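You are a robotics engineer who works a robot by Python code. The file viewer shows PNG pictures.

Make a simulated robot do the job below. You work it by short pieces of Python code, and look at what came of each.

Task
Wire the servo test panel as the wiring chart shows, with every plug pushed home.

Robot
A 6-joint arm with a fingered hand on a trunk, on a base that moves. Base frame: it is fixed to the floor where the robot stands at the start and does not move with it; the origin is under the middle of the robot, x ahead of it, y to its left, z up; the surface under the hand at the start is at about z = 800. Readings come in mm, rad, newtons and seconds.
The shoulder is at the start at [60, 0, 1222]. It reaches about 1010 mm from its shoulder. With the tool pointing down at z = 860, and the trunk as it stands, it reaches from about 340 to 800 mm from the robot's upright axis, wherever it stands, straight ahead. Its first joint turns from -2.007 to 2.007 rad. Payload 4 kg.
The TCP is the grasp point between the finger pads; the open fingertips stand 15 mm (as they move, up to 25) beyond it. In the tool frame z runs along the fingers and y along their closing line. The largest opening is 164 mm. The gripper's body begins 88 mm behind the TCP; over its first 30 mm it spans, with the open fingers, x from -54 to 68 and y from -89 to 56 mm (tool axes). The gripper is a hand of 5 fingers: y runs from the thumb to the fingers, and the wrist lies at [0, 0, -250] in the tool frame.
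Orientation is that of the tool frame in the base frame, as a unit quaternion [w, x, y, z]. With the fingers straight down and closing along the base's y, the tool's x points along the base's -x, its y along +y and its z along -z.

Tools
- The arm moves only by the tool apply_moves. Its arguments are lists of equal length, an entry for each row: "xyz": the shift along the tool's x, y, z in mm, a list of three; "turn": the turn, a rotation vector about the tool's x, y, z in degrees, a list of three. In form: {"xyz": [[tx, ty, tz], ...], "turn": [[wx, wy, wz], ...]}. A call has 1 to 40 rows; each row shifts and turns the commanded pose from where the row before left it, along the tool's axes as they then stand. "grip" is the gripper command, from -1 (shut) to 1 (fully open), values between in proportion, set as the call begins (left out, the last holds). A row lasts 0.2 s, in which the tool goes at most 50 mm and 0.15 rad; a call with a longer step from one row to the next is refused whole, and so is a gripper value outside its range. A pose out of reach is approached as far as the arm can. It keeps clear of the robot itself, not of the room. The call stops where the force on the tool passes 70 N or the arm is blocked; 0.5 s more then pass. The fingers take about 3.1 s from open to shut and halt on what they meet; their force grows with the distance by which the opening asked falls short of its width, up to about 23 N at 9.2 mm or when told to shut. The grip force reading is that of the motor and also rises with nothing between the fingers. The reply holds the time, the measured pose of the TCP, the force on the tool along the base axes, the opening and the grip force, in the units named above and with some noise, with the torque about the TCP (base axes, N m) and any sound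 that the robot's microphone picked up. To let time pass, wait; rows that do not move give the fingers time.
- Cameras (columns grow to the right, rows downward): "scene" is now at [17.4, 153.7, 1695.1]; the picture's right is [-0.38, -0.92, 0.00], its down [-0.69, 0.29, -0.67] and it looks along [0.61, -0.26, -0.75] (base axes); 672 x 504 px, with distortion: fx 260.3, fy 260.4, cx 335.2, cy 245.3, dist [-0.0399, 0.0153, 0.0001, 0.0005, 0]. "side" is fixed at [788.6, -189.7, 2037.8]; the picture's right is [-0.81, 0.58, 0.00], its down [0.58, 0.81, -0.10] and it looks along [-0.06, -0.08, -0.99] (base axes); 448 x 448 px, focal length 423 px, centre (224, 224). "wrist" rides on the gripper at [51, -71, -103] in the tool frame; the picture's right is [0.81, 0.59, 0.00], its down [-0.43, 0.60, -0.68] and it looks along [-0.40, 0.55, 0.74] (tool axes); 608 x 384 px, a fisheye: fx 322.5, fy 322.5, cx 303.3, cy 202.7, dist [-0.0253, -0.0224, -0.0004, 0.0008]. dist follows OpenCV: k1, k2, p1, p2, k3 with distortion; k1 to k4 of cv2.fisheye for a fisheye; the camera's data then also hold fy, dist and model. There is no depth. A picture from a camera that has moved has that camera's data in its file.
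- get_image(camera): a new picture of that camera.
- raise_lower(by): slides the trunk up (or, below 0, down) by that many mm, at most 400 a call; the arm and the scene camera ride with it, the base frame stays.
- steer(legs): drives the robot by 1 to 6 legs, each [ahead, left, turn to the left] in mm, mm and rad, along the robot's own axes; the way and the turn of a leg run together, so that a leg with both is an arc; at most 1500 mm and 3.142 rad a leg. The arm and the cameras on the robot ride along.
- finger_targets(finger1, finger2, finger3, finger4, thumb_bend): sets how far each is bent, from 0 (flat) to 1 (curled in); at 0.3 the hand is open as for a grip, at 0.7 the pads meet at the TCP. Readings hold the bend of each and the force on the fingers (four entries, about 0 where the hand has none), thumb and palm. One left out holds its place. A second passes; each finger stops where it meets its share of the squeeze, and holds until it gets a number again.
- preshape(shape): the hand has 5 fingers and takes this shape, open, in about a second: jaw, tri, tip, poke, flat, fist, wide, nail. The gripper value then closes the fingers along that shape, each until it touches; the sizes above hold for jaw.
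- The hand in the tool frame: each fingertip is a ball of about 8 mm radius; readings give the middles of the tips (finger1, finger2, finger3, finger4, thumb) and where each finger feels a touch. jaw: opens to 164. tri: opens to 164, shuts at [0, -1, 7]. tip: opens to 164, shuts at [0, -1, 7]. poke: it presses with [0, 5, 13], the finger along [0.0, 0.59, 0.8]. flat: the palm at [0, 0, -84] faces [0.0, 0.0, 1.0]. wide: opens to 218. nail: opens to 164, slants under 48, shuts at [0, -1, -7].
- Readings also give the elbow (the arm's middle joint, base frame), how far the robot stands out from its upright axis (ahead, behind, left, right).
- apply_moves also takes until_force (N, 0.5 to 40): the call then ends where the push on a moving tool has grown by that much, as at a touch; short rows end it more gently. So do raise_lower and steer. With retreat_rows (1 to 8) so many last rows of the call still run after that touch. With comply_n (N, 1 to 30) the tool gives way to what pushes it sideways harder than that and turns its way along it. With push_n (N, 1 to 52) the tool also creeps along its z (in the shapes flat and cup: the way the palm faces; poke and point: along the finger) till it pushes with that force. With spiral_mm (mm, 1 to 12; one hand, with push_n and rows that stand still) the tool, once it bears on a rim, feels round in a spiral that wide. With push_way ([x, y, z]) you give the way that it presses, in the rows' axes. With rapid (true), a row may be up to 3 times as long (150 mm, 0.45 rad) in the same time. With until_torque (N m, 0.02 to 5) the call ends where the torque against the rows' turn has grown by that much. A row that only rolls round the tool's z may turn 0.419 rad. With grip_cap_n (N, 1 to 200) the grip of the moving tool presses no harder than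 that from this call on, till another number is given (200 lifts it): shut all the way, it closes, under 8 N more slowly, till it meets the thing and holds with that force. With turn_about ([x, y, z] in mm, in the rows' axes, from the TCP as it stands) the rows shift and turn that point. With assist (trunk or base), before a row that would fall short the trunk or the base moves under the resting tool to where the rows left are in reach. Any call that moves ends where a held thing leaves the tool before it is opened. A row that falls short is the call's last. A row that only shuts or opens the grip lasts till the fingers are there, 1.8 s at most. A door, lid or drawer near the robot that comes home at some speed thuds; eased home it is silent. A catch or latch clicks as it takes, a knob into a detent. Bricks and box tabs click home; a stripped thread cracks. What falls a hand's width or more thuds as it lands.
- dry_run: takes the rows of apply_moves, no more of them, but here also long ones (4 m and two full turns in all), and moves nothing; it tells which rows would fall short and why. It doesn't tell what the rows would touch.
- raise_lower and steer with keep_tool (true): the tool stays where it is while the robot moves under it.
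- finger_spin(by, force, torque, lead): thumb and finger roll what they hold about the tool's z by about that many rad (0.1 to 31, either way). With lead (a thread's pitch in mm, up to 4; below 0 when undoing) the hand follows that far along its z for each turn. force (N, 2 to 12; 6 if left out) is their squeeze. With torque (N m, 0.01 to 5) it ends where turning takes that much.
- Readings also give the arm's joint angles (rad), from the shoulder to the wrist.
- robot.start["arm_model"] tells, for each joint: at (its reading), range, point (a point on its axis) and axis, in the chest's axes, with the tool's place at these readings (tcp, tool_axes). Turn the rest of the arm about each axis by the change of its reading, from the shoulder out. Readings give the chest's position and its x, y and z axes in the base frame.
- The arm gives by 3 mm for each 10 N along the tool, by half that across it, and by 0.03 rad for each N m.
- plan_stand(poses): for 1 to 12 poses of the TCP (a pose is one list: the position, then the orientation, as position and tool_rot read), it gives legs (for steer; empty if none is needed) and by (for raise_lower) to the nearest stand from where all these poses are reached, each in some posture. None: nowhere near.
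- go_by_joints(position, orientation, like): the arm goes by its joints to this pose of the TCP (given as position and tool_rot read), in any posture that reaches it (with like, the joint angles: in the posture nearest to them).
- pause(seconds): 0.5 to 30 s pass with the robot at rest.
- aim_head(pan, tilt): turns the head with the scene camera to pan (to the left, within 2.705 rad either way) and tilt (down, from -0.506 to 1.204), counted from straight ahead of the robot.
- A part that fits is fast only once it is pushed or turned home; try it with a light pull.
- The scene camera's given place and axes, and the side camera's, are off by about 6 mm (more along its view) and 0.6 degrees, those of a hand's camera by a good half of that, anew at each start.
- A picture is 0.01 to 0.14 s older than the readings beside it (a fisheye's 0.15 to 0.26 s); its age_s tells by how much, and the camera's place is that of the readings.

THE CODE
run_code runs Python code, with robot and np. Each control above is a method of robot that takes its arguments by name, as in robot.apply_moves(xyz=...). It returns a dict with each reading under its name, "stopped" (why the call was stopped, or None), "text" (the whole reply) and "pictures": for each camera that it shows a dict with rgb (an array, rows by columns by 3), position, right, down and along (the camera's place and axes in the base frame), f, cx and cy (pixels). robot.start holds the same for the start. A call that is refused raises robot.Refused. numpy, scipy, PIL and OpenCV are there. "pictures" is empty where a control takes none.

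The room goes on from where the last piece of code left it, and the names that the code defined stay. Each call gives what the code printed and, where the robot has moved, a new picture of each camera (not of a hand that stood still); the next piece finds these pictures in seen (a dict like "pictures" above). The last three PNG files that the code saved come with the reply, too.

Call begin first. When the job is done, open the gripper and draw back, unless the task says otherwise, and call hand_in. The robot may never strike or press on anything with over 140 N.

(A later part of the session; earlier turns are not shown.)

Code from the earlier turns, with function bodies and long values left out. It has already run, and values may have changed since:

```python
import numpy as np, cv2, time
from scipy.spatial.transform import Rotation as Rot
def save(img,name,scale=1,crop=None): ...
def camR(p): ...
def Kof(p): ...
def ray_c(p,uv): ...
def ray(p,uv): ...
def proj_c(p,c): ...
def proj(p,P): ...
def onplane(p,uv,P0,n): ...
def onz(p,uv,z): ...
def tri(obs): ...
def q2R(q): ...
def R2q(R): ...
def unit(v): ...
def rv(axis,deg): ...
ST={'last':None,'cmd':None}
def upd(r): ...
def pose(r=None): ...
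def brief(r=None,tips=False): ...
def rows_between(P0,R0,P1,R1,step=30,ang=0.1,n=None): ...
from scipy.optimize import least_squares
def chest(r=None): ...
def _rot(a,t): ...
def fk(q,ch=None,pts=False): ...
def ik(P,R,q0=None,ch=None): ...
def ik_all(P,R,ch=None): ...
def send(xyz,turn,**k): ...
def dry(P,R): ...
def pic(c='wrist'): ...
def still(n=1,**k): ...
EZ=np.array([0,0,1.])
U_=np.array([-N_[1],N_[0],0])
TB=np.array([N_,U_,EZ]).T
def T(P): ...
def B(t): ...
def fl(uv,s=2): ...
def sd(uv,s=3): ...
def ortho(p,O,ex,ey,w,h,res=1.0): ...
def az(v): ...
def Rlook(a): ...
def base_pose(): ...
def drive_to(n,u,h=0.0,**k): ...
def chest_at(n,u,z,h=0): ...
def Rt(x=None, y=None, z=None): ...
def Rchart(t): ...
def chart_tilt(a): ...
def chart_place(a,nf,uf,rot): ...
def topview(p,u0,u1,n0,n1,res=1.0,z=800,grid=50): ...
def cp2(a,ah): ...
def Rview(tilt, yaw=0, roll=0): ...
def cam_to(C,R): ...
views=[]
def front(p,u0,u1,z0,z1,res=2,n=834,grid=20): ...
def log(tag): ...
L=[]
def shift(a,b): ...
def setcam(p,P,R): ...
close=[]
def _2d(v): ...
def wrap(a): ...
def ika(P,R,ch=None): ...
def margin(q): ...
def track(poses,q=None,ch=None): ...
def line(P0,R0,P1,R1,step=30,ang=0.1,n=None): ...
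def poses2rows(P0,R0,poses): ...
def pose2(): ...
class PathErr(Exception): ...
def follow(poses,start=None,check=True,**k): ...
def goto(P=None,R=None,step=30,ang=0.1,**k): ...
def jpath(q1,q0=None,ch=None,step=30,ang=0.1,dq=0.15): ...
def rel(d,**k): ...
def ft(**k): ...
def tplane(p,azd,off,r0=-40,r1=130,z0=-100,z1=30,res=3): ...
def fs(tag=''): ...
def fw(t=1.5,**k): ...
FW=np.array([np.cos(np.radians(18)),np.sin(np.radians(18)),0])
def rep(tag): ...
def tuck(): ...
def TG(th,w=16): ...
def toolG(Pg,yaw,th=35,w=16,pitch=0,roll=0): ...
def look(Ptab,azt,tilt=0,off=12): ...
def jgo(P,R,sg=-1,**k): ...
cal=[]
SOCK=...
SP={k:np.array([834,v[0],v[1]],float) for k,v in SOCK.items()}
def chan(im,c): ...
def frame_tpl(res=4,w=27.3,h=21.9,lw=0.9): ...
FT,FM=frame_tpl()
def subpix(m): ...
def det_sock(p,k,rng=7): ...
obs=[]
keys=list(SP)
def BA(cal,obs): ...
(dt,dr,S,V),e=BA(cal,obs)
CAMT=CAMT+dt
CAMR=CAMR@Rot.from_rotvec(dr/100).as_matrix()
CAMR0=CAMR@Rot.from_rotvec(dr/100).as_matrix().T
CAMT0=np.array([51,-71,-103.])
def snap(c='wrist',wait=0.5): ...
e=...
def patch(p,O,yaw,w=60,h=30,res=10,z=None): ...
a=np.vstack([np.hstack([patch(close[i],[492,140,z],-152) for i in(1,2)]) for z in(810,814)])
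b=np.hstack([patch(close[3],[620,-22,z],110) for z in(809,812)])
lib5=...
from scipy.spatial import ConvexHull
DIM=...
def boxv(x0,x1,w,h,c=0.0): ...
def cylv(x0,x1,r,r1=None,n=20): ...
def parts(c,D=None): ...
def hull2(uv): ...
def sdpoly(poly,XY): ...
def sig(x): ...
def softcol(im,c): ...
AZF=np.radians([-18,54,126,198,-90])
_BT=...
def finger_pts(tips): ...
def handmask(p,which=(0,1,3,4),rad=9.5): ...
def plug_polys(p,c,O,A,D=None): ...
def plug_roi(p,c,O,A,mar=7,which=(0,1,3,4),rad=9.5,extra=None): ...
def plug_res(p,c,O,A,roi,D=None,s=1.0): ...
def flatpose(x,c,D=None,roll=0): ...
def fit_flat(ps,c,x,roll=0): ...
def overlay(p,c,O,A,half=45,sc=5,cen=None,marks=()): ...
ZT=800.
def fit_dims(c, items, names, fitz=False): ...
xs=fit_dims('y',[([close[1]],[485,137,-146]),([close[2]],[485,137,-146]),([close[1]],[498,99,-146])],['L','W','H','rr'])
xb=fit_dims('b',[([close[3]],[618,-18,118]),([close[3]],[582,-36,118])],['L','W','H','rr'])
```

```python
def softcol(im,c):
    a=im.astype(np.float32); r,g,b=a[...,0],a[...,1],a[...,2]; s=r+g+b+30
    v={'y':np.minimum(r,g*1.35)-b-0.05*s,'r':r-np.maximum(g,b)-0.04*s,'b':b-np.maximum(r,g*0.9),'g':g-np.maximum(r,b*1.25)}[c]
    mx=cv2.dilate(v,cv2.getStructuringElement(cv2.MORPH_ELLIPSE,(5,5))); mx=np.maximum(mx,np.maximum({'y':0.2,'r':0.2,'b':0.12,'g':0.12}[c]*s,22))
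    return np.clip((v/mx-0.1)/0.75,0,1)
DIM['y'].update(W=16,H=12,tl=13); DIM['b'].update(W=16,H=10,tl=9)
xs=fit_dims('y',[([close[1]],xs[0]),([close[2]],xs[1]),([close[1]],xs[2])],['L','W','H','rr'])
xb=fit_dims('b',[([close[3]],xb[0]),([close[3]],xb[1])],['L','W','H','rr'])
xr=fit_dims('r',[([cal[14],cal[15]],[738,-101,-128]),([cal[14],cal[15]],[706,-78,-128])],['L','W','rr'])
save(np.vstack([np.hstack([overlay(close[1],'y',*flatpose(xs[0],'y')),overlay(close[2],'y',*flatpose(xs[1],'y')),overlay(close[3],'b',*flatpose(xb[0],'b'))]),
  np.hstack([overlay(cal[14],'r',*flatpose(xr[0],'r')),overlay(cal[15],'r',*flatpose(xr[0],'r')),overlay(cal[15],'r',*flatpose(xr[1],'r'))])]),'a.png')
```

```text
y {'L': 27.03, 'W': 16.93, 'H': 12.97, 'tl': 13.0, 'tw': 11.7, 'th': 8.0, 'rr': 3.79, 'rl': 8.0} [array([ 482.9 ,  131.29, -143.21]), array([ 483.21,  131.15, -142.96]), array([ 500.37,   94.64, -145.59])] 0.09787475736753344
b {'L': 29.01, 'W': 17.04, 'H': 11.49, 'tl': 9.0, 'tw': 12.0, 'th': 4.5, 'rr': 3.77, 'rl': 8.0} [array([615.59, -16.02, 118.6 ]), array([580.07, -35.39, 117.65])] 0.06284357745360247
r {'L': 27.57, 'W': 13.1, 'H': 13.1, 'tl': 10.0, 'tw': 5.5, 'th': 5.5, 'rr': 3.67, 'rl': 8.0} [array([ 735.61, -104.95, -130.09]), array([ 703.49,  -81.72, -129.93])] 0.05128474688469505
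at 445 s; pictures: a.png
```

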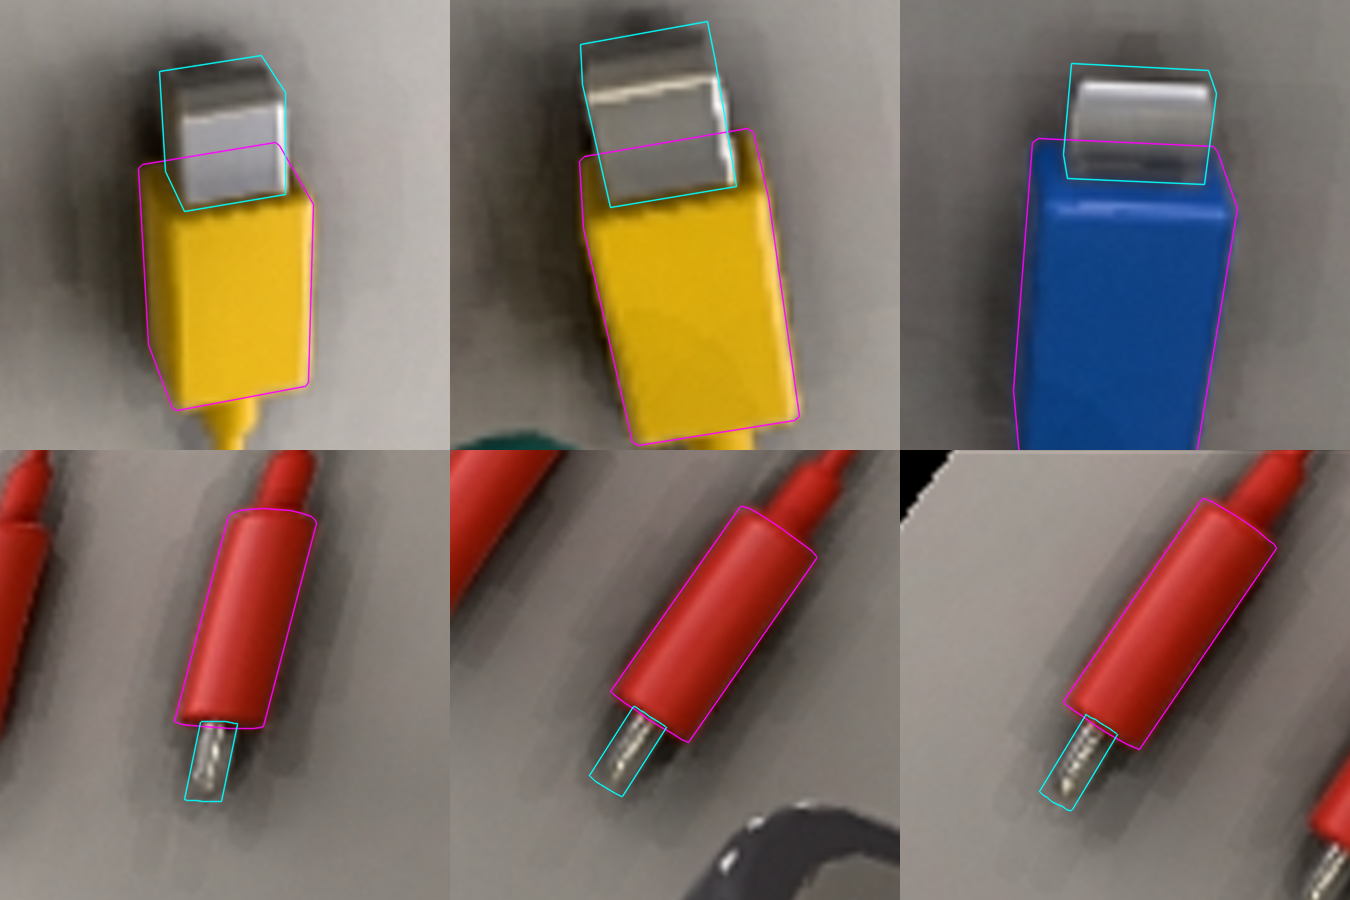

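```python
lib6 = r'''
def hand_spheres(tips=None):
    tips=np.array(ST['last']['fingertips']) if tips is None else tips; S=[]
    for F in finger_pts(tips):
        for j,(a,b) in enumerate(zip(F,F[1:])):
            for s in (0,.33,.67): S.append(np.r_[a+(b-a)*s,8 if j==0 else 9])
    for a in np.arange(10)*np.pi/5:
        for z in(-100,-120): S.append([43*np.cos(a),43*np.sin(a),z,14])
    S+=[[0,0,-150,48],[0,0,-190,50],[0,0,-250,68],[56,-78,-110,26],[35,-48,-135,22]]
    return np.array(S)
BOXES=dict(table=([400,-712,700],[1042,1450,800]),mods=([832,-686,838],[875,-64,1043]),board=([872,-697,800],[890,-52,1064]),wall=([1048,-3000,0],[1200,3000,3000]))
def box_d(X,lo,hi):
    d=np.maximum(np.array(lo)-X,X-np.array(hi)); return np.linalg.norm(np.maximum(d,0),axis=1)+np.minimum(d.max(1),0)
CHART=dict(on=True)
def clear(P,R,q=None,ch=None,S=None,skip_tips=False):
    S=hand_spheres() if S is None else S; X=(P+S[:,:3]@R.T)@TB; r=S[:,3]
    if q is not None:
        pts=fk(q,ch,True)[2]; e,w=pts[2],pts[4]
        X=np.vstack([X]+[T(e+(w-e)*s) for s in(0,.25,.5,.75)]); r=np.r_[r,80,70,60,55]
    out={k:float((box_d(X,*b)-r).min()) for k,b in BOXES.items()}
    if CHART['on']:
        d=np.c_[X[:,0]-816,(X[:,1]-378)*.866-(X[:,2]-800)*.5,(X[:,1]-378)*.5+(X[:,2]-800)*.866]
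        out['chart']=float((box_d(d,[-215,0,0],[215,150,312])-r).min())
    return out
def minclear(poses,qs=None,ch=None):
    S=hand_spheres(); o={}
    for i,(P,R) in enumerate(poses):
        for k,v in clear(P,R,None if qs is None else qs[i],ch,S).items(): o[k]=min(o.get(k,1e9),round(v,1))
    return o
LEGS=[(430,330),(430,474),(430,-632)]
def base_ok(n,u): return n<=400 and all(np.hypot(n-a,u-b)>355 for a,b in LEGS) and n>-20
def gpath(W,th=35,w=16,step=25,ang=5):
    """W: list of (n,u,z,yaw[,pitch]) for the pinch; straight pieces between them"""
    W=[np.r_[np.array(a,float),[0]][:5] for a in W]; out=[]
    for a,b in zip(W,W[1:]):
        n=int(max(1,np.ceil(np.linalg.norm((b-a)[:3])/step),np.ceil(np.abs(b-a)[3:].max()/ang)))
        for i in range(1,n+1):
            x=a+(b-a)*i/n; out.append(toolG(x[:3],x[3],th,w,pitch=x[4]))
    return out
def stand_search(poses,ns=range(0,401,50),us=range(-700,501,50),zs=(1450,),sg=(-1,),top=6):
    res=[]; b0=base_pose()[0]
    for n in ns:
        for u in us:
            if not base_ok(n,u): continue
            for z in zs:
                ch=chest_at(n,u,z); 
                if not ika(*poses[-1],ch): continue
                for q in ika(*poses[0],ch):
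                    if np.sign(q[5]) not in sg or margin(q)<0.1: continue
                    qs,m,js=track(poses,q,ch)
                    if m>0.1 and js<0.35:
                        s6=min(abs(a[5]) for a in qs); s4=min(a[3] for a in qs)
                        res.append((round(min(m,s6,s4-0.3,0.4)-np.hypot(n-b0[0],u-b0[1])/5000,2),n,u,z,round(m,2),round(s6,2),qs[0].round(2).tolist(),qs[-1].round(2).tolist()))
    res.sort(reverse=True); return res[:top]
def gnow(th=35,w=16,PR=None):
    P,R=PR or pose2(); o,A=TG(th,w); Rg=TB.T@R@A; y,p_,r_=Rot.from_matrix(Rg).as_euler('ZYX',degrees=True)
    return np.r_[T(P+R@o),y,p_,r_]
'''
open('lib6.py','w').write(lib6); exec(lib6)
def pinchpt(x,d): a=np.radians(x[2]); return np.array([x[0]-d*np.cos(a),x[1]-d*np.sin(a)])
x=np.array([483,131.2,-143]); g=pinchpt(x,18)
ps_=gpath([(*g,840,x[2]),(*g,808,x[2]),(*g,900,x[2]),(g[0]+50,g[1]-100,950,0)],ang=12,step=60)
t0=time.time()
for r in stand_search(ps_): print(r)
print(time.time()-t0, minclear(ps_))
print(minclear([toolG([832-17,-350,860],0)]),minclear([toolG([832-17,-350,970],0)]))
```

```text
(np.float64(0.17), 50, 300, 1450, 0.3, np.float64(0.58), [0.14, 1.62, 0.0, 1.22, 2.57, -0.85, 0.97], [0.72, 1.13, 0.0, 1.97, -0.76, -0.58, 1.31])
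(np.float64(0.11), 50, 250, 1450, 0.23, np.float64(0.61), [0.04, 1.61, 0.0, 1.24, 2.63, -0.85, 1.01], [0.61, 1.12, 0.0, 2.05, -0.59, -0.64, 1.23])
(np.float64(0.05), 0, 250, 1450, 0.17, np.float64(0.55), [0.04, 1.69, 0.0, 1.01, 2.69, -0.98, 0.93], [0.54, 1.14, 0.0, 1.93, -0.6, -0.55, 1.32])
(np.float64(0.04), 50, 200, 1450, 0.15, np.float64(0.61), [-0.06, 1.61, 0.0, 1.24, 2.71, -0.86, 1.05], [0.49, 1.12, 0.0, 2.12, -0.44, -0.7, 1.19])
(np.float64(0.01), 100, 150, 1450, 0.11, np.float64(0.6), [-0.17, 1.57, 0.0, 1.41, 2.75, -0.76, 1.15], [0.41, 1.14, 0.0, 2.27, -0.31, -0.86, 1.12])
(np.float64(-0.0), 0, 200, 1450, 0.11, np.float64(0.59), [-0.05, 1.69, 0.0, 1.01, 2.75, -1.0, 0.97], [0.43, 1.13, 0.0, 2.0, -0.44, -0.6, 1.27])
0.24080610275268555 {'table': -4.3, 'mods': 263.1, 'board': 289.1, 'wall': 368.8, 'chart': 172.4}
{'table': 47.7, 'mods': 10.0, 'board': 50.0, 'wall': 226.0, 'chart': 634.0} {'table': 157.7, 'mods': 10.0, 'board': 50.0, 'wall': 226.0, 'chart': 671.3}
at 445 s; pictures: none, as the robot has not moved
```

```python
def gmove(W,th=35,w=16,step=25,ang=6,mc=5,**k):
    g=gnow(th,w); W=[np.r_[np.array(a,float),[0]][:5] for a in W]
    g0=g[:5].copy(); g0[3]+=360*np.round((k.pop('yaw0',W[0][3])-g0[3])/360)
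    ps=gpath([g0]+W,th,w,step,ang); qs,m,js=track(ps)
    if m<0.03: raise PathErr('margin %.2f at %d/%d %s'%(m,len(qs),len(ps),min(qs,key=margin) if qs else None))
    c=minclear(ps,qs)
    if min(c.values())<mc: raise PathErr('clearance %s'%c)
    return follow(ps,**k)
def nav(n,u,**k):
    (n0,u0),_=base_pose()
    def okline(a,b): return all(base_ok(*(np.array(a)+(np.array(b)-np.array(a))*s)) or s<0.05 for s in np.linspace(0,1,30))
    if okline((n0,u0),(n,u)): return drive_to(n,u,**k)
    for m in sorted({n0,n,200,130,70,50},reverse=True):
        if m<=max(n0,n) and okline((n0,u0),(m,u0)) and okline((m,u0),(m,u)) and okline((m,u),(n,u)):
            for a in((m,u0),(m,u),(n,u)):
                if np.hypot(*(np.array(a)-base_pose()[0]))>12: r=drive_to(*a,**k)
            return r
    raise PathErr('no way')
goto(*toolG([700,-330,1000],0,35),ang=0.12)
ft(finger3=0.635,thumb_bend=0.63); fs()
nav(50,280); print(gnow())
gmove([(*g,950,-70),(*g,900,-143),(*g,843,-143)]); brief()
p=snap(); fs(); xf,e,n_=fit_flat([p],'y',x); print(xf,e,n_, gnow(PR=p['tool']))
save(overlay(p,'y',*flatpose(xf,'y'),half=70,sc=4),'a.png')
```

```text
bend [1.0, 0.91, 0.62, 0.79, 0.64] ff [0.1, 0.1, 0.0, 0.0, 0.0, 0.0] w 53.3 gf 0.0 tips [[-21.6, 7.0, -53.9], [-9.3, -14.4, -31.0], [-14.9, 19.6, 6.4], [-0.5, 0.2, -12.3], [-0.8, -19.8, 5.0]] None
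base (array([ 48.16, 274.22]), np.float64(0.0005866181828665107)) None
[547.34 277.47 999.65   0.15  -0.17  -0.08]
t 459.4 pos [516.0, 36.0, 850.9] F [-0.3, 1.3, 0.2] T [0.03, -0.01, -0.02] w 53.3 gf 0.0 stop None q [0.089, 1.51, 0.0, 1.349, 2.597, -0.843, 1.005]
  + ["joints allow a turn about the tool's z of: [1.92, -4.014]"]
 bend [1.0, 0.91, 0.63, 0.79, 0.64] ff [0.0, 0.0, 0.0, 0.0, 0.0, 0.0] w 53.3 gf 0.1 tips [[-21.6, 7.0, -53.9], [-9.3, -14.4, -31.0], [-13.1, 19.7, 6.7], [-0.5, 0.2, -12.3], [-0.3, -18.5, 5.5]] None
[ 492.46  138.69 -166.42] 0.16372873038204583 155 [ 496.39  143.86  843.31 -143.     -0.19    0.03]
at 460 s; pictures: scene, wrist, side, a.png
```

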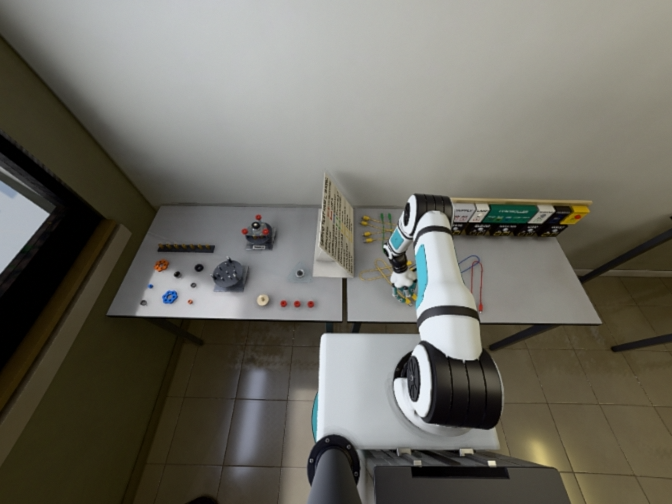

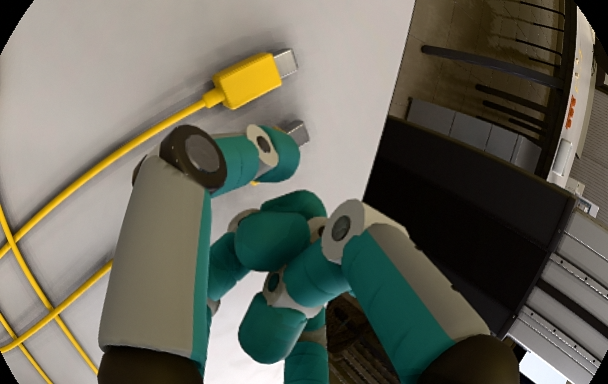

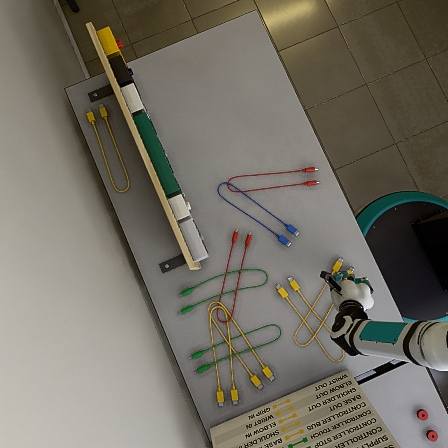

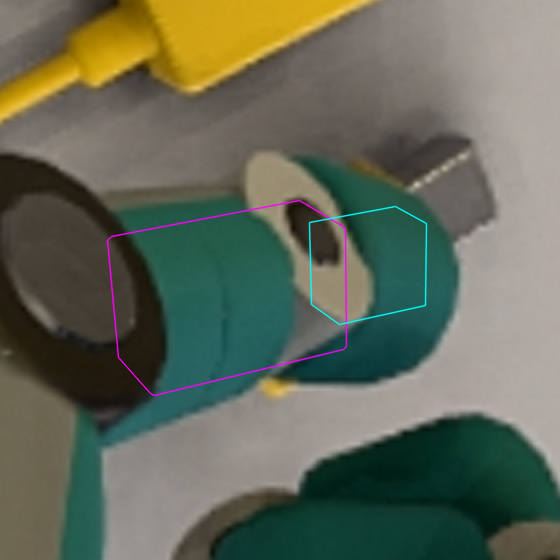

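```python
print(fit_flat([p],'y',xs[2]))
def lateral(yaw): a=np.radians(yaw); return np.array([-np.sin(a),np.cos(a)])
gmove([(*(g-35*lateral(-143)),843,-143)]); p=snap(); xf,e,n_=fit_flat([p],'y',x); print(xf,e,n_)
im1=overlay(p,'y',*flatpose(xf,'y'),half=60,sc=4)
g=pinchpt(xf,18)
gmove([(*g,843,xf[2]),(*g,826,xf[2])]); p=snap(); gn=gnow(PR=p['tool']); print(gn,g)
rel([*(g-gn[:2]),0]); 
r=rel([0,0,-22],step=1,until_force=1.5); brief(); r=upd(robot.pause(seconds=0.6)); p=snap(); fs(); print(gnow(PR=p['tool']),r['mean force'])
P,R=p['tool']; print(T(P+p['tips'][[2,4]]@R.T))
save(np.hstack([im1,overlay(p,'y',*flatpose(xf,'y'),half=60,sc=4)]),'a.png')
```

```text
(array([ 500.3 ,   94.22, -145.42]), 0.05935608714030374, 3515)
[ 483.05  131.58 -142.73] 0.06130226107049056 3649
[ 498.96  140.27  826.39 -142.97    0.47   -0.01] [497.37 142.48]
t 467.9 pos [515.1, 35.8, 819.4] F [-0.6, 0.6, 0.0] T [0.06, 0.0, -0.02] w 53.3 gf 0.8 stop stopped in row 17: the force on the tool changed by as much as was asked; the commanded pose now lies on the row's line, as far along as the tool got q [0.093, 1.595, 0.0, 1.258, 2.601, -0.834, 0.995]
  + ['touch: [-, -, [-15.5, 14.5, 15.6], -, -]', "joints allow a turn about the tool's z of: [1.92, -4.014]", "stopped in row 17: the force on the tool changed by as much as was asked; the commanded pose now lies on the row's line, as far along as the tool got"]
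 bend [1.0, 0.91, 0.63, 0.79, 0.64] ff [0.1, 0.0, 3.1, 0.0, 0.0, 0.0] w 53.3 gf 1.7 tips [[-21.6, 7.0, -53.9], [-9.3, -14.4, -31.0], [-13.2, 18.5, 7.0], [-0.5, 0.2, -12.3], [-0.3, -18.5, 5.5]] [None, None, [-16.1, 13.5, 16.1], None, None]
[ 497.3   143.66  812.11 -142.99    0.52   -0.08] [0.0, 0.15, 1.14]
[[484.87 161.45 810.39]
 [508.59 130.26 812.04]]
at 469 s; pictures: scene, wrist, side, a.png
```

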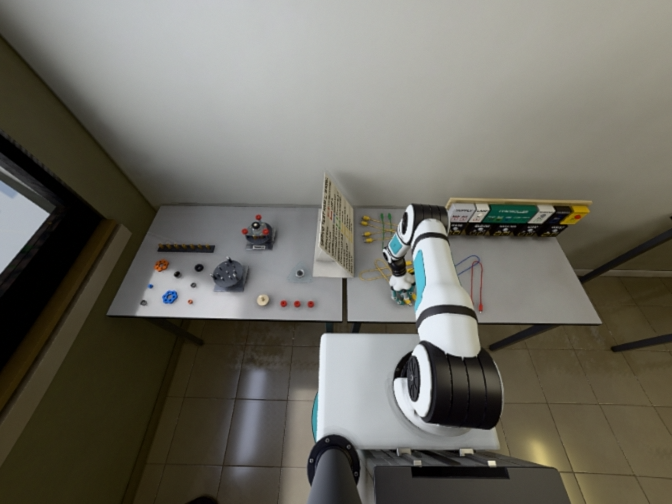

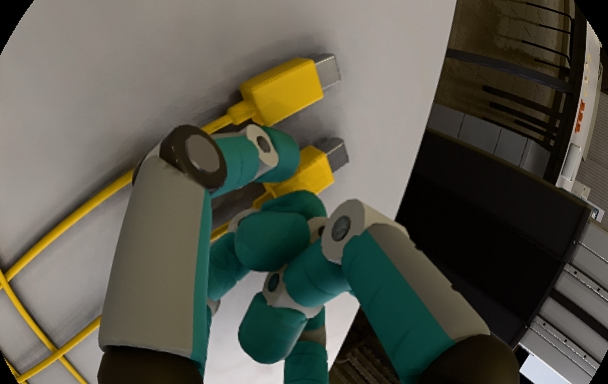

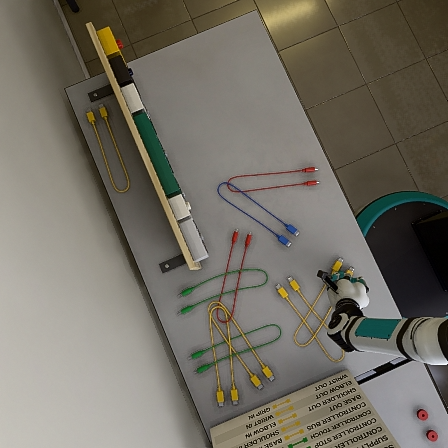

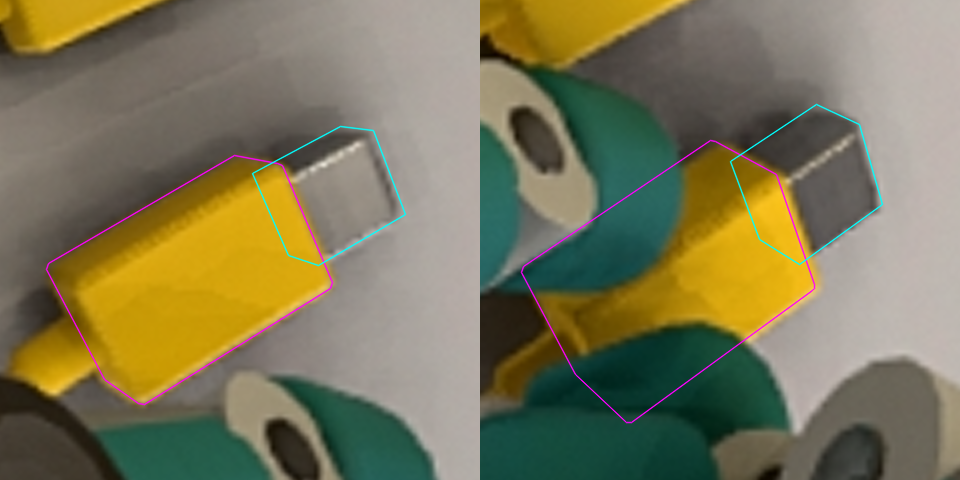

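```python
def touchinfo(p=None):
    r=ST['last']; P,R=p['tool'] if p else pose2(); o,A=TG(35)
    for i,t in enumerate(r.get('touch') or []):
        if t is not None: print('   finger',i+1,'touch G',(np.array(t)-o)@A,'tip G',(np.array(r['fingertips'][i])-o)@A,'world',T(P+R@np.array(t)),'F',r['finger forces'][i])
p0=p
ft(finger3=0.8,thumb_bend=0.8); fs(); p=snap(wait=1.0); fs(); touchinfo(p); print(ST['last']['mean force'])
xg,e,n_=fit_flat([p],'y',xf); print(xg,e,n_)
im1=overlay(p,'y',*flatpose(xg,'y'),half=50,sc=5)
def inhand(p,O,A): P,R=p['tool']; return R.T@(O-P),R.T@A
def outhand(p,h): P,R=p['tool']; return P+R@h[0],R@h[1]
HP=inhand(p,*flatpose(xg,'y'))
rel([0,0,25],step=5); p=snap(wait=1.0); fs(); touchinfo(p)
save(np.hstack([im1,overlay(p,'y',*outhand(p,HP),half=50,sc=5)]),'a.png')
```

```text
bend [1.0, 0.91, 0.61, 0.79, 0.72] ff [0.1, 0.0, 10.0, 0.0, 0.0, 0.1] w 47.2 gf 5.0 tips [[-21.7, 7.6, -55.2], [-9.3, -14.4, -31.0], [-11.4, 21.7, 9.2], [1.2, 1.8, -11.7], [-0.5, -4.1, 2.8]] [None, None, [-11.9, 16.9, 9.6], None, None]
 bend [1.0, 0.92, 0.61, 0.8, 0.72] ff [0.0, 0.1, 10.5, 0.0, 11.9, 0.1] w 48.2 gf 10.7 tips [[-22.2, 7.3, -55.8], [-9.5, -13.8, -31.9], [-11.4, 21.7, 9.2], [0.7, 1.6, -13.4], [-0.1, -3.1, 2.1]] [None, None, [-11.4, 18.1, 10.0], None, [-2.7, -0.6, 4.1]]
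   finger 3 touch G [  2.25 -20.74  -3.31] tip G [  2.71 -24.16  -2.01] world [482.82 158.67 808.77] F 10.5
   finger 5 touch G [ 0.91 -0.26  2.96] tip G [1.16 2.92 5.57] world [496.19 143.1  815.02] F 11.9
[0.23, -1.19, 2.66]
[ 471.76  137.6  -139.89] 0.16711284036178486 1289
 bend [1.0, 0.93, 0.6, 0.8, 0.74] ff [0.0, 0.0, 5.5, 0.0, 0.0, 0.1] w 47.8 gf 2.9 tips [[-22.3, 7.1, -57.3], [-10.5, -13.7, -32.9], [-15.1, 22.1, 9.6], [1.5, 1.6, -13.1], [-0.6, -1.6, 0.9]] [None, None, [-10.5, 19.0, 8.0], None, None]
   finger 3 touch G [  2.04 -21.31  -1.02] tip G [  0.15 -25.68  -4.29] world [482.34 158.8  816.98] F 5.5
at 473 s; pictures: scene, wrist, side, a.png
```

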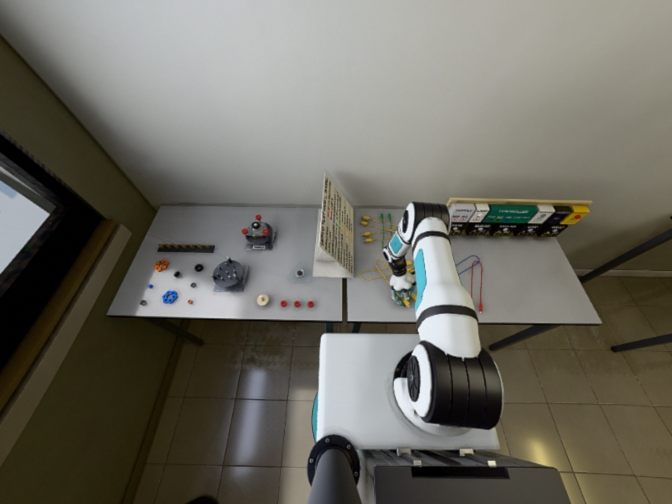

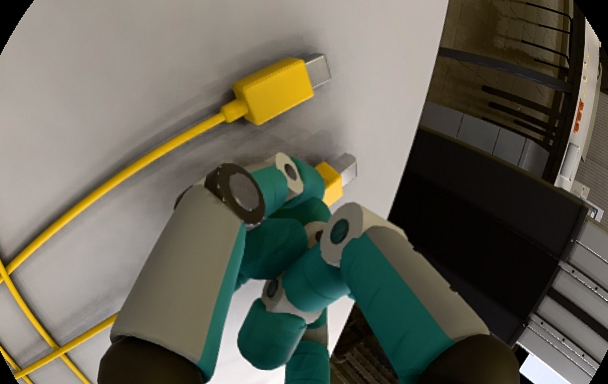

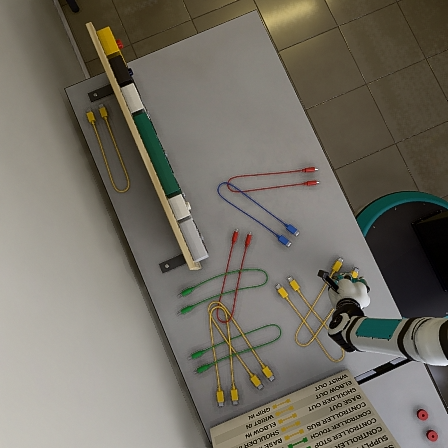

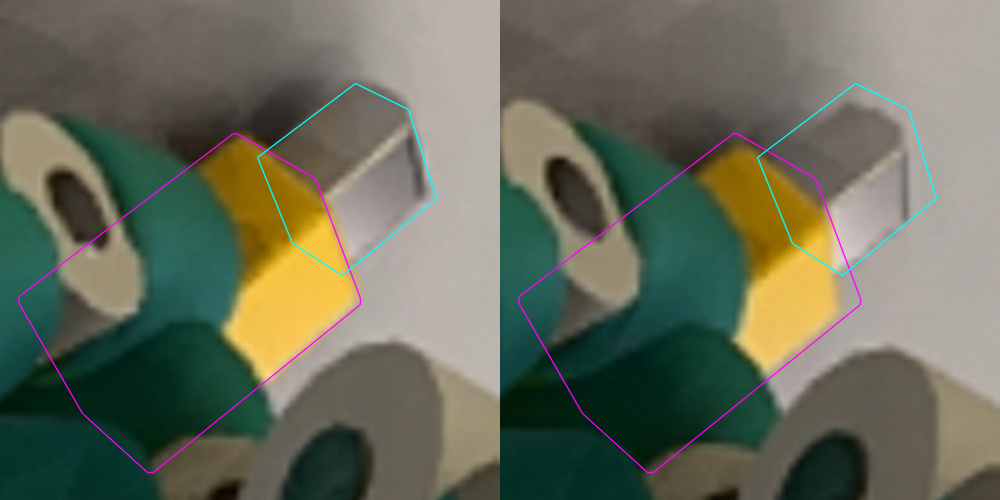

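```python
print(gnow(PR=p['tool']))
for i in range(4):
    upd(robot.pause(seconds=0.5)); fs(); touchinfo()
print(ST['last']['text'])
save(pic('scene')['rgb'],'a.png',8,(375,255,435,315))
```

```text
[ 496.79  143.01  818.01 -142.97    0.48   -0.02]
 bend [1.0, 0.93, 0.6, 0.8, 0.73] ff [0.0, 0.0, 5.4, 0.1, 0.1, 0.1] w 47.8 gf 2.8 tips [[-22.3, 7.1, -57.3], [-10.5, -13.7, -32.9], [-15.1, 22.1, 9.6], [1.0, 3.0, -13.3], [-0.6, -1.6, 0.9]] [None, None, [-10.8, 17.6, 8.4], None, None]
   finger 3 touch G [  1.68 -20.08  -1.76] tip G [  0.15 -25.68  -4.29] world [483.37 158.16 816.19] F 5.4
 bend [1.0, 0.93, 0.6, 0.8, 0.73] ff [0.0, 0.1, 5.7, 0.0, 0.0, 0.0] w 47.8 gf 3.1 tips [[-22.3, 7.1, -57.3], [-10.5, -13.7, -32.9], [-15.1, 22.1, 9.6], [0.8, 2.0, -12.1], [-0.6, -1.6, 0.9]] [None, None, [-11.6, 17.5, 8.0], None, None]
   finger 3 touch G [  0.8  -20.23  -1.88] tip G [  0.15 -25.68  -4.29] world [483.98 158.82 816.07] F 5.7
 bend [1.0, 0.93, 0.6, 0.8, 0.74] ff [0.1, 0.1, 5.7, 0.0, 0.1, 0.1] w 47.9 gf 2.8 tips [[-22.3, 7.1, -57.3], [-10.5, -13.7, -32.9], [-15.1, 22.1, 9.6], [0.8, 2.0, -12.1], [-0.6, -1.6, 0.9]] [None, None, [-12.0, 18.4, 8.1], None, None]
   finger 3 touch G [  0.77 -21.21  -2.02] tip G [  0.15 -25.68  -4.29] world [483.4  159.66 815.93] F 5.7
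 bend [1.0, 0.93, 0.6, 0.8, 0.73] ff [0.0, 0.0, 5.3, 0.1, 0.0, 0.1] w 47.9 gf 3.0 tips [[-22.3, 7.1, -57.3], [-10.5, -13.7, -32.9], [-15.1, 22.1, 9.6], [1.5, 3.5, -13.5], [-0.6, -1.6, 0.9]] [None, None, [-11.8, 18.0, 8.0], None, None]
   finger 3 touch G [  0.77 -20.77  -1.9 ] tip G [  0.15 -25.68  -4.29] world [483.68 159.26 816.  ] F 5.3
time: 475.2
position: [514.9, 35.2, 825.3]
tool_rot: [-0.296, -0.35, 0.889, -0.018]
ft_force: [-0.2, -0.4, 0.2]
mean force: [-0.57, 0.35, -0.14]
wrist_torque: [0.01, -0.01, 0.0]
width: 47.9
grip_force: 3.0
shape: fingers
bend: [1.0, 0.93, 0.6, 0.8, 0.73]
finger forces: [0.0, 0.0, 5.3, 0.1, 0.0, 0.1]
fingertips: [[-22.3, 7.1, -57.3], [-10.5, -13.7, -32.9], [-15.1, 22.1, 9.6], [1.5, 3.5, -13.5], [-0.6, -1.6, 0.9]]
touch: [-, -, [-11.8, 18.0, 8.0], -, -]
joint angles: [0.094, 1.578, 0.0, 1.279, 2.599, -0.831, 0.997]
elbow: [496.7, 138.9, 1406.7]
trunk travel left (down, up): [-979.0, 11.0]
robot x, y, heading: [102.4, 255.1, -0.212]
stands out: [628.0, 341.0, 308.0, 308.0]
chest position: [106.0, 259.3, 1451.2]
chest axes: [[0.978, -0.2084, -0.002], [0.2084, 0.978, -0.0006], [0.0021, 0.0001, 1.0]]
head pan, tilt: [0.002, 1.002]
at 475 s; pictures: scene, wrist, side, a.png
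```

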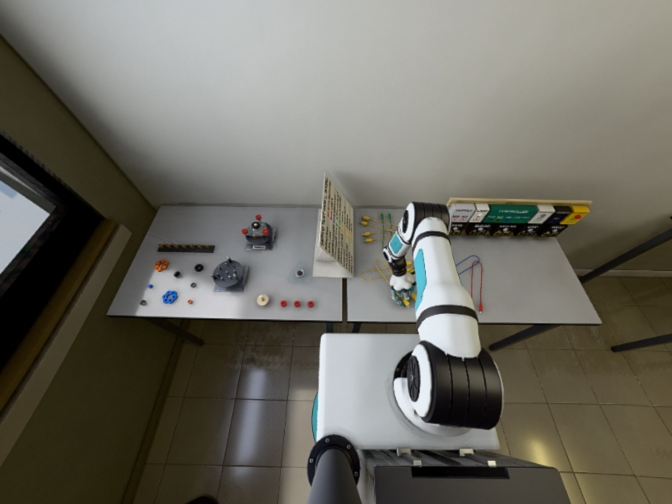

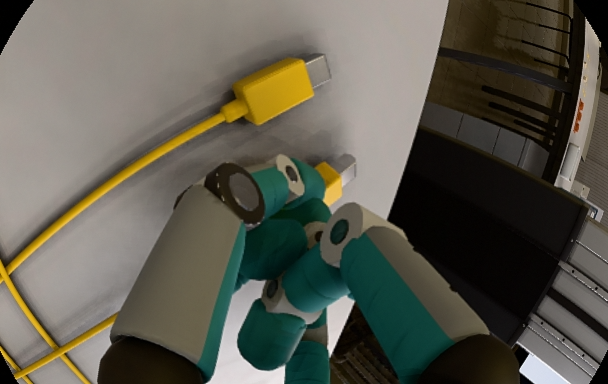

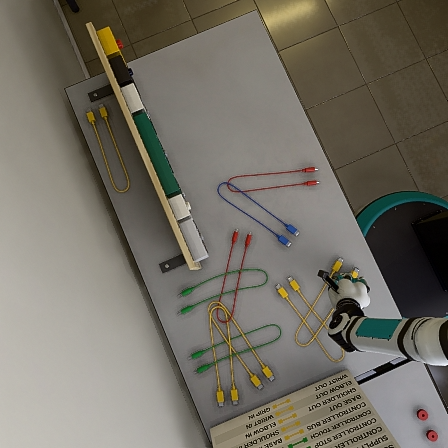

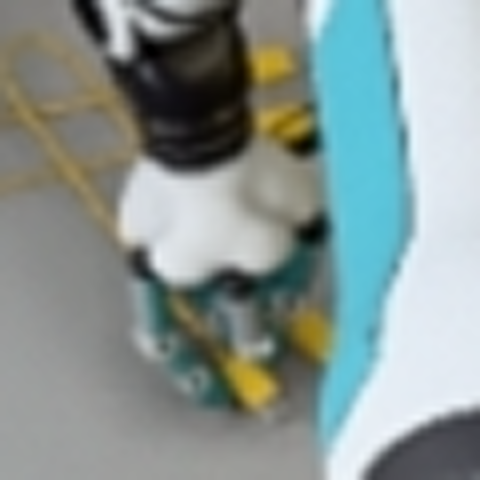

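```python
rel([0,0,-5],step=1,until_force=2); ft(finger3=0.62,thumb_bend=0.62); upd(robot.pause(seconds=0.5)); fs()
rel([0,0,30],step=5)
gq=g+np.array([20,60])
gmove([(*gq,843,-143)])
def probe(roll,b3,b5):
    ft(finger3=b3,thumb_bend=b5)
    goto(*toolG([*gq,818,],-143,roll=roll)); r=rel([0,0,-14],step=0.7,until_force=1.2); p=snap(wait=0.6); gn=gnow(PR=p['tool']); print('roll',roll,b3,b5,'G',gn,'F',ST['last']['mean force']); touchinfo(p)
    o,A=TG(35); print('   tips',(p['tips'][[2,4]]-o)@A)
    rel([0,0,6])
probe(0,0.665,0.66); probe(-6,0.665,0.66); probe(6,0.665,0.66); probe(-6,0.635,0.63)
rel([0,0,25])
```

```text
bend [1.0, 0.93, 0.62, 0.8, 0.64] ff [0.0, 0.0, 0.1, 0.0, 0.1, 0.0] w 53.1 gf 0.0 tips [[-22.3, 7.1, -57.3], [-10.1, -14.5, -33.9], [-15.1, 19.7, 5.9], [2.0, 0.8, -13.6], [-0.3, -18.5, 1.3]] None
roll 0 0.665 0.66 G [ 518.13  201.46  811.52 -143.46    0.21    0.  ] F [0.01, -0.17, 1.43]
   finger 3 touch G [  2.24 -12.61 -11.01] tip G [  1.34 -16.66  -1.01] world [508.86 210.28 800.5 ] F 1.3
   tips [[  1.34 -16.66  -1.01]
 [ -1.36   8.08   6.98]]
roll -6 0.665 0.66 G [ 516.37  202.28  809.2  -142.75   -0.01   -6.22] F [-0.77, -0.55, 3.53]
   finger 3 touch G [  1.61 -12.73 -10.22] tip G [ -1.16 -15.23  -0.45] world [506.75 212.26 800.42] F 2.7
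   tips [[ -1.16 -15.23  -0.45]
 [ -1.09   9.64   4.24]]
roll 6 0.665 0.66 G [ 516.99  201.65  811.17 -143.06   -0.39    5.98] F [-0.82, -0.44, 3.57]
   finger 3 touch G [  1.05 -13.11  -9.76] tip G [ -0.91 -15.95  -0.76] world [508.87 210.58 800.1 ] F 3.4
   tips [[ -0.91 -15.95  -0.76]
 [ -2.02   8.19   5.66]]
roll -6 0.635 0.63 G [ 516.64  200.35  809.66 -142.84   -0.11   -5.84] F [0.01, -0.4, 0.32]
   finger 3 touch G [  0.88 -17.85 -11.23] tip G [ -0.46 -21.2   -1.91] world [504.51 214.87 800.31] F 0.2
   tips [[ -0.46 -21.2   -1.91]
 [ -4.42  13.86   6.79]]
at 508 s; pictures: scene, wrist, side
```

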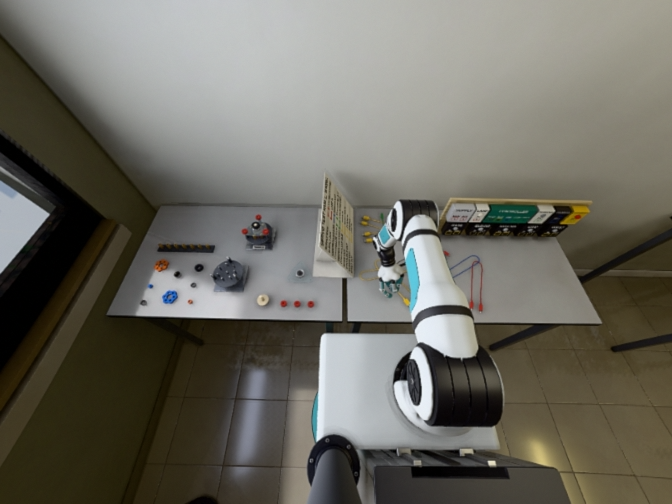

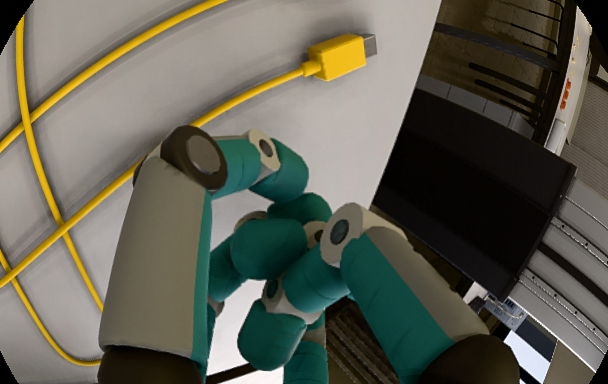

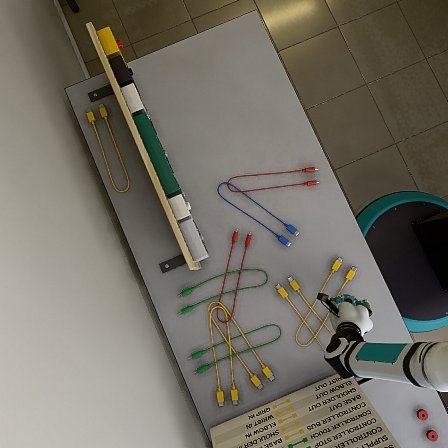

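```python
o35,A35=TG(35)
def tg(tag=''):
    r=ST['last']; t=np.array(r['fingertips']); print(tag,'b',r['bend'][2],r['bend'][4],'f3',(t[2]-o35)@A35,'th',(t[4]-o35)@A35,'tool z',t[2,2],t[4,2],'ff',r['finger forces'][2],r['finger forces'][4])
rel([0,0,60])
ims=[]
for b in (0.3,0.3,0.55,0.6,0.63,0.65,0.67,0.69,0.63,0.55,0.63,0.75,0.63,0.45,0.63):
    ft(finger3=b,thumb_bend=b); upd(robot.pause(seconds=0.7)); tg(b)
    if b==0.63: ims.append(pic()['rgb'][90:260,150:400])
save(np.hstack(ims),'a.png',1.5)
```

```text
0.3 b 0.31 0.31 f3 [-17.18 -82.87 -12.76] th [-19.82  88.96 -13.39] tool z 6.6 5.6 ff 0.0 0.1
0.3 b 0.3 0.31 f3 [-18.53 -85.99 -13.46] th [-19.82  88.96 -13.39] tool z 6.4 5.6 ff 0.0 0.0
0.55 b 0.54 0.55 f3 [ -5.25 -38.48  -6.  ] th [-4.98 33.41 -0.92] tool z 7.9 3.9 ff 0.0 0.0
0.6 b 0.6 0.6 f3 [ -2.73 -27.13  -2.28] th [-4.08 23.12 -0.41] tool z 6.3 4.0 ff 0.0 0.0
0.63 b 0.63 0.64 f3 [ -1.8  -20.82  -0.77] th [-1.82 18.86  1.17] tool z 5.6 4.0 ff 0.0 0.1
0.65 b 0.65 0.66 f3 [ -0.29 -17.86  -0.57] th [-0.97 13.92  1.64] tool z 6.3 4.1 ff 0.0 0.0
0.67 b 0.67 0.69 f3 [  0.43 -13.12   0.67] th [ 0.96 10.9   1.89] tool z 5.7 5.0 ff 0.1 0.1
0.69 b 0.69 0.7 f3 [ 1.53 -9.18  1.07] th [1.54 6.66 2.54] tool z 6.0 4.8 ff 0.1 0.0
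0.63 b 0.63 0.64 f3 [ -1.39 -22.05  -1.21] th [-1.74 17.59  1.59] tool z 6.2 3.7 ff 0.0 0.1
0.55 b 0.55 0.55 f3 [ -4.55 -35.96  -4.77] th [-5.44 33.76 -1.74] tool z 7.3 4.3 ff 0.0 0.0
0.63 b 0.63 0.64 f3 [ -0.62 -21.27  -0.92] th [-1.19 18.1   1.24] tool z 6.4 4.3 ff 0.1 0.0
0.75 b 0.7 0.73 f3 [ 0.51 -7.69  2.06] th [1.14 3.3  4.83] tool z 4.6 2.7 ff 0.0 0.1
0.63 b 0.63 0.64 f3 [ -1.15 -20.69  -2.14] th [-1.22 17.78  0.73] tool z 7.1 4.7 ff 0.0 0.0
0.45 b 0.45 0.4 f3 [-10.77 -55.39  -8.15] th [-9.7  54.94 -7.28] tool z 6.5 6.4 ff 0.1 0.0
0.63 b 0.63 0.64 f3 [ -1.08 -21.8   -1.98] th [-1.92 18.46  0.25] tool z 7.0 4.7 ff 0.0 0.0
at 536 s; pictures: scene, wrist, side, a.png
```

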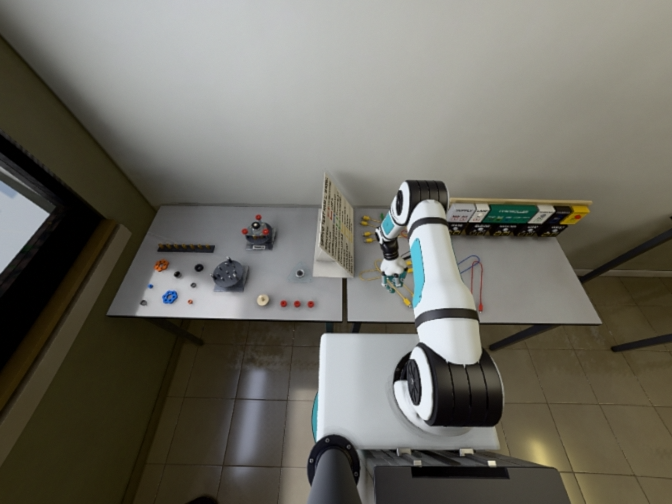

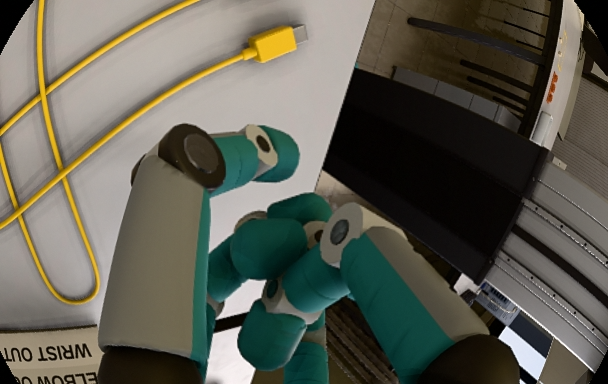

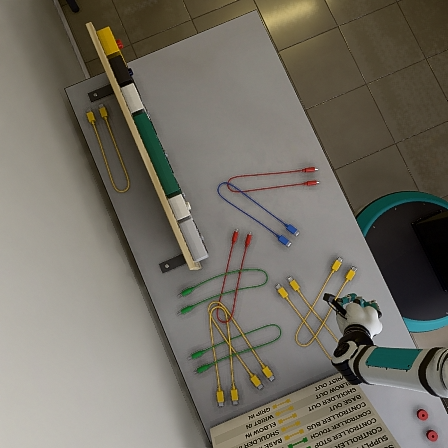

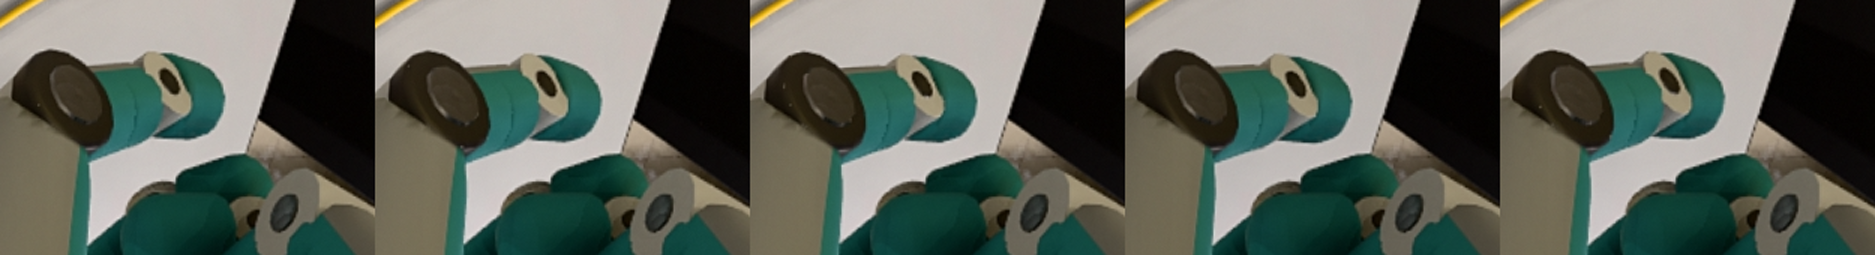

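```python
GROLL=4.0
def TG(th,w=16):
    t=np.radians(th); X=np.cos(t)*FW+np.sin(t)*EZ; Zg=np.sin(t)*FW-np.cos(t)*EZ
    r=(w/2+8)/0.951; A=np.array([X,np.cross(Zg,X),Zg]).T
    return -0.309*r*FW+6*EZ+A@[0,-1.3,0.4], A@rv([1,0,0],GROLL)
def settle_to(t,th=35,w=16,tol=0.5,it=2,wait=0.5):
    """bring the grasp frame to t=(n,u,z) using the averaged pose"""
    for i in range(it):
        p=snap(wait=wait); gn=gnow(th,w,p['tool']); d=np.array(t)-gn[:3]
        if np.linalg.norm(d)<tol: break
        rel(d)
    return gn
gmove([(*(g-35*lateral(-143)+[-8,8]),843,-143)]); p=snap(); xf,e,n_=fit_flat([p],'y',[472,138,-140]); print(xf,e,n_)
im1=overlay(p,'y',*flatpose(xf,'y'),half=50,sc=4)
g=pinchpt(xf,17)
gmove([(*g,843,xf[2]),(*g,824,xf[2])]); print(settle_to([*g,824]))
r=rel([0,0,-16],step=1,until_force=1.2); p=snap(wait=0.6); print(gnow(PR=p['tool']),ST['last']['mean force']); touchinfo(p)
rel([0,0,1.0]); p=snap(wait=0.6); print(gnow(PR=p['tool']),ST['last']['mean force']); touchinfo(p)
save(np.hstack([im1,overlay(p,'y',*flatpose(xf,'y'),half=50,sc=4)]),'a.png')
```

```text
[ 475.64  133.36 -146.96] 0.06249578332349059 3675
[ 490.35  142.79  823.32 -147.14    0.4    -0.05]
[ 488.34  141.98  812.11 -147.15    0.39   -0.05] [0.1, 0.32, -0.22]
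[ 487.49  142.39  813.61 -147.11    0.37   -0.05] [-0.22, -0.11, -0.5]
at 547 s; pictures: scene, wrist, side, a.png
```

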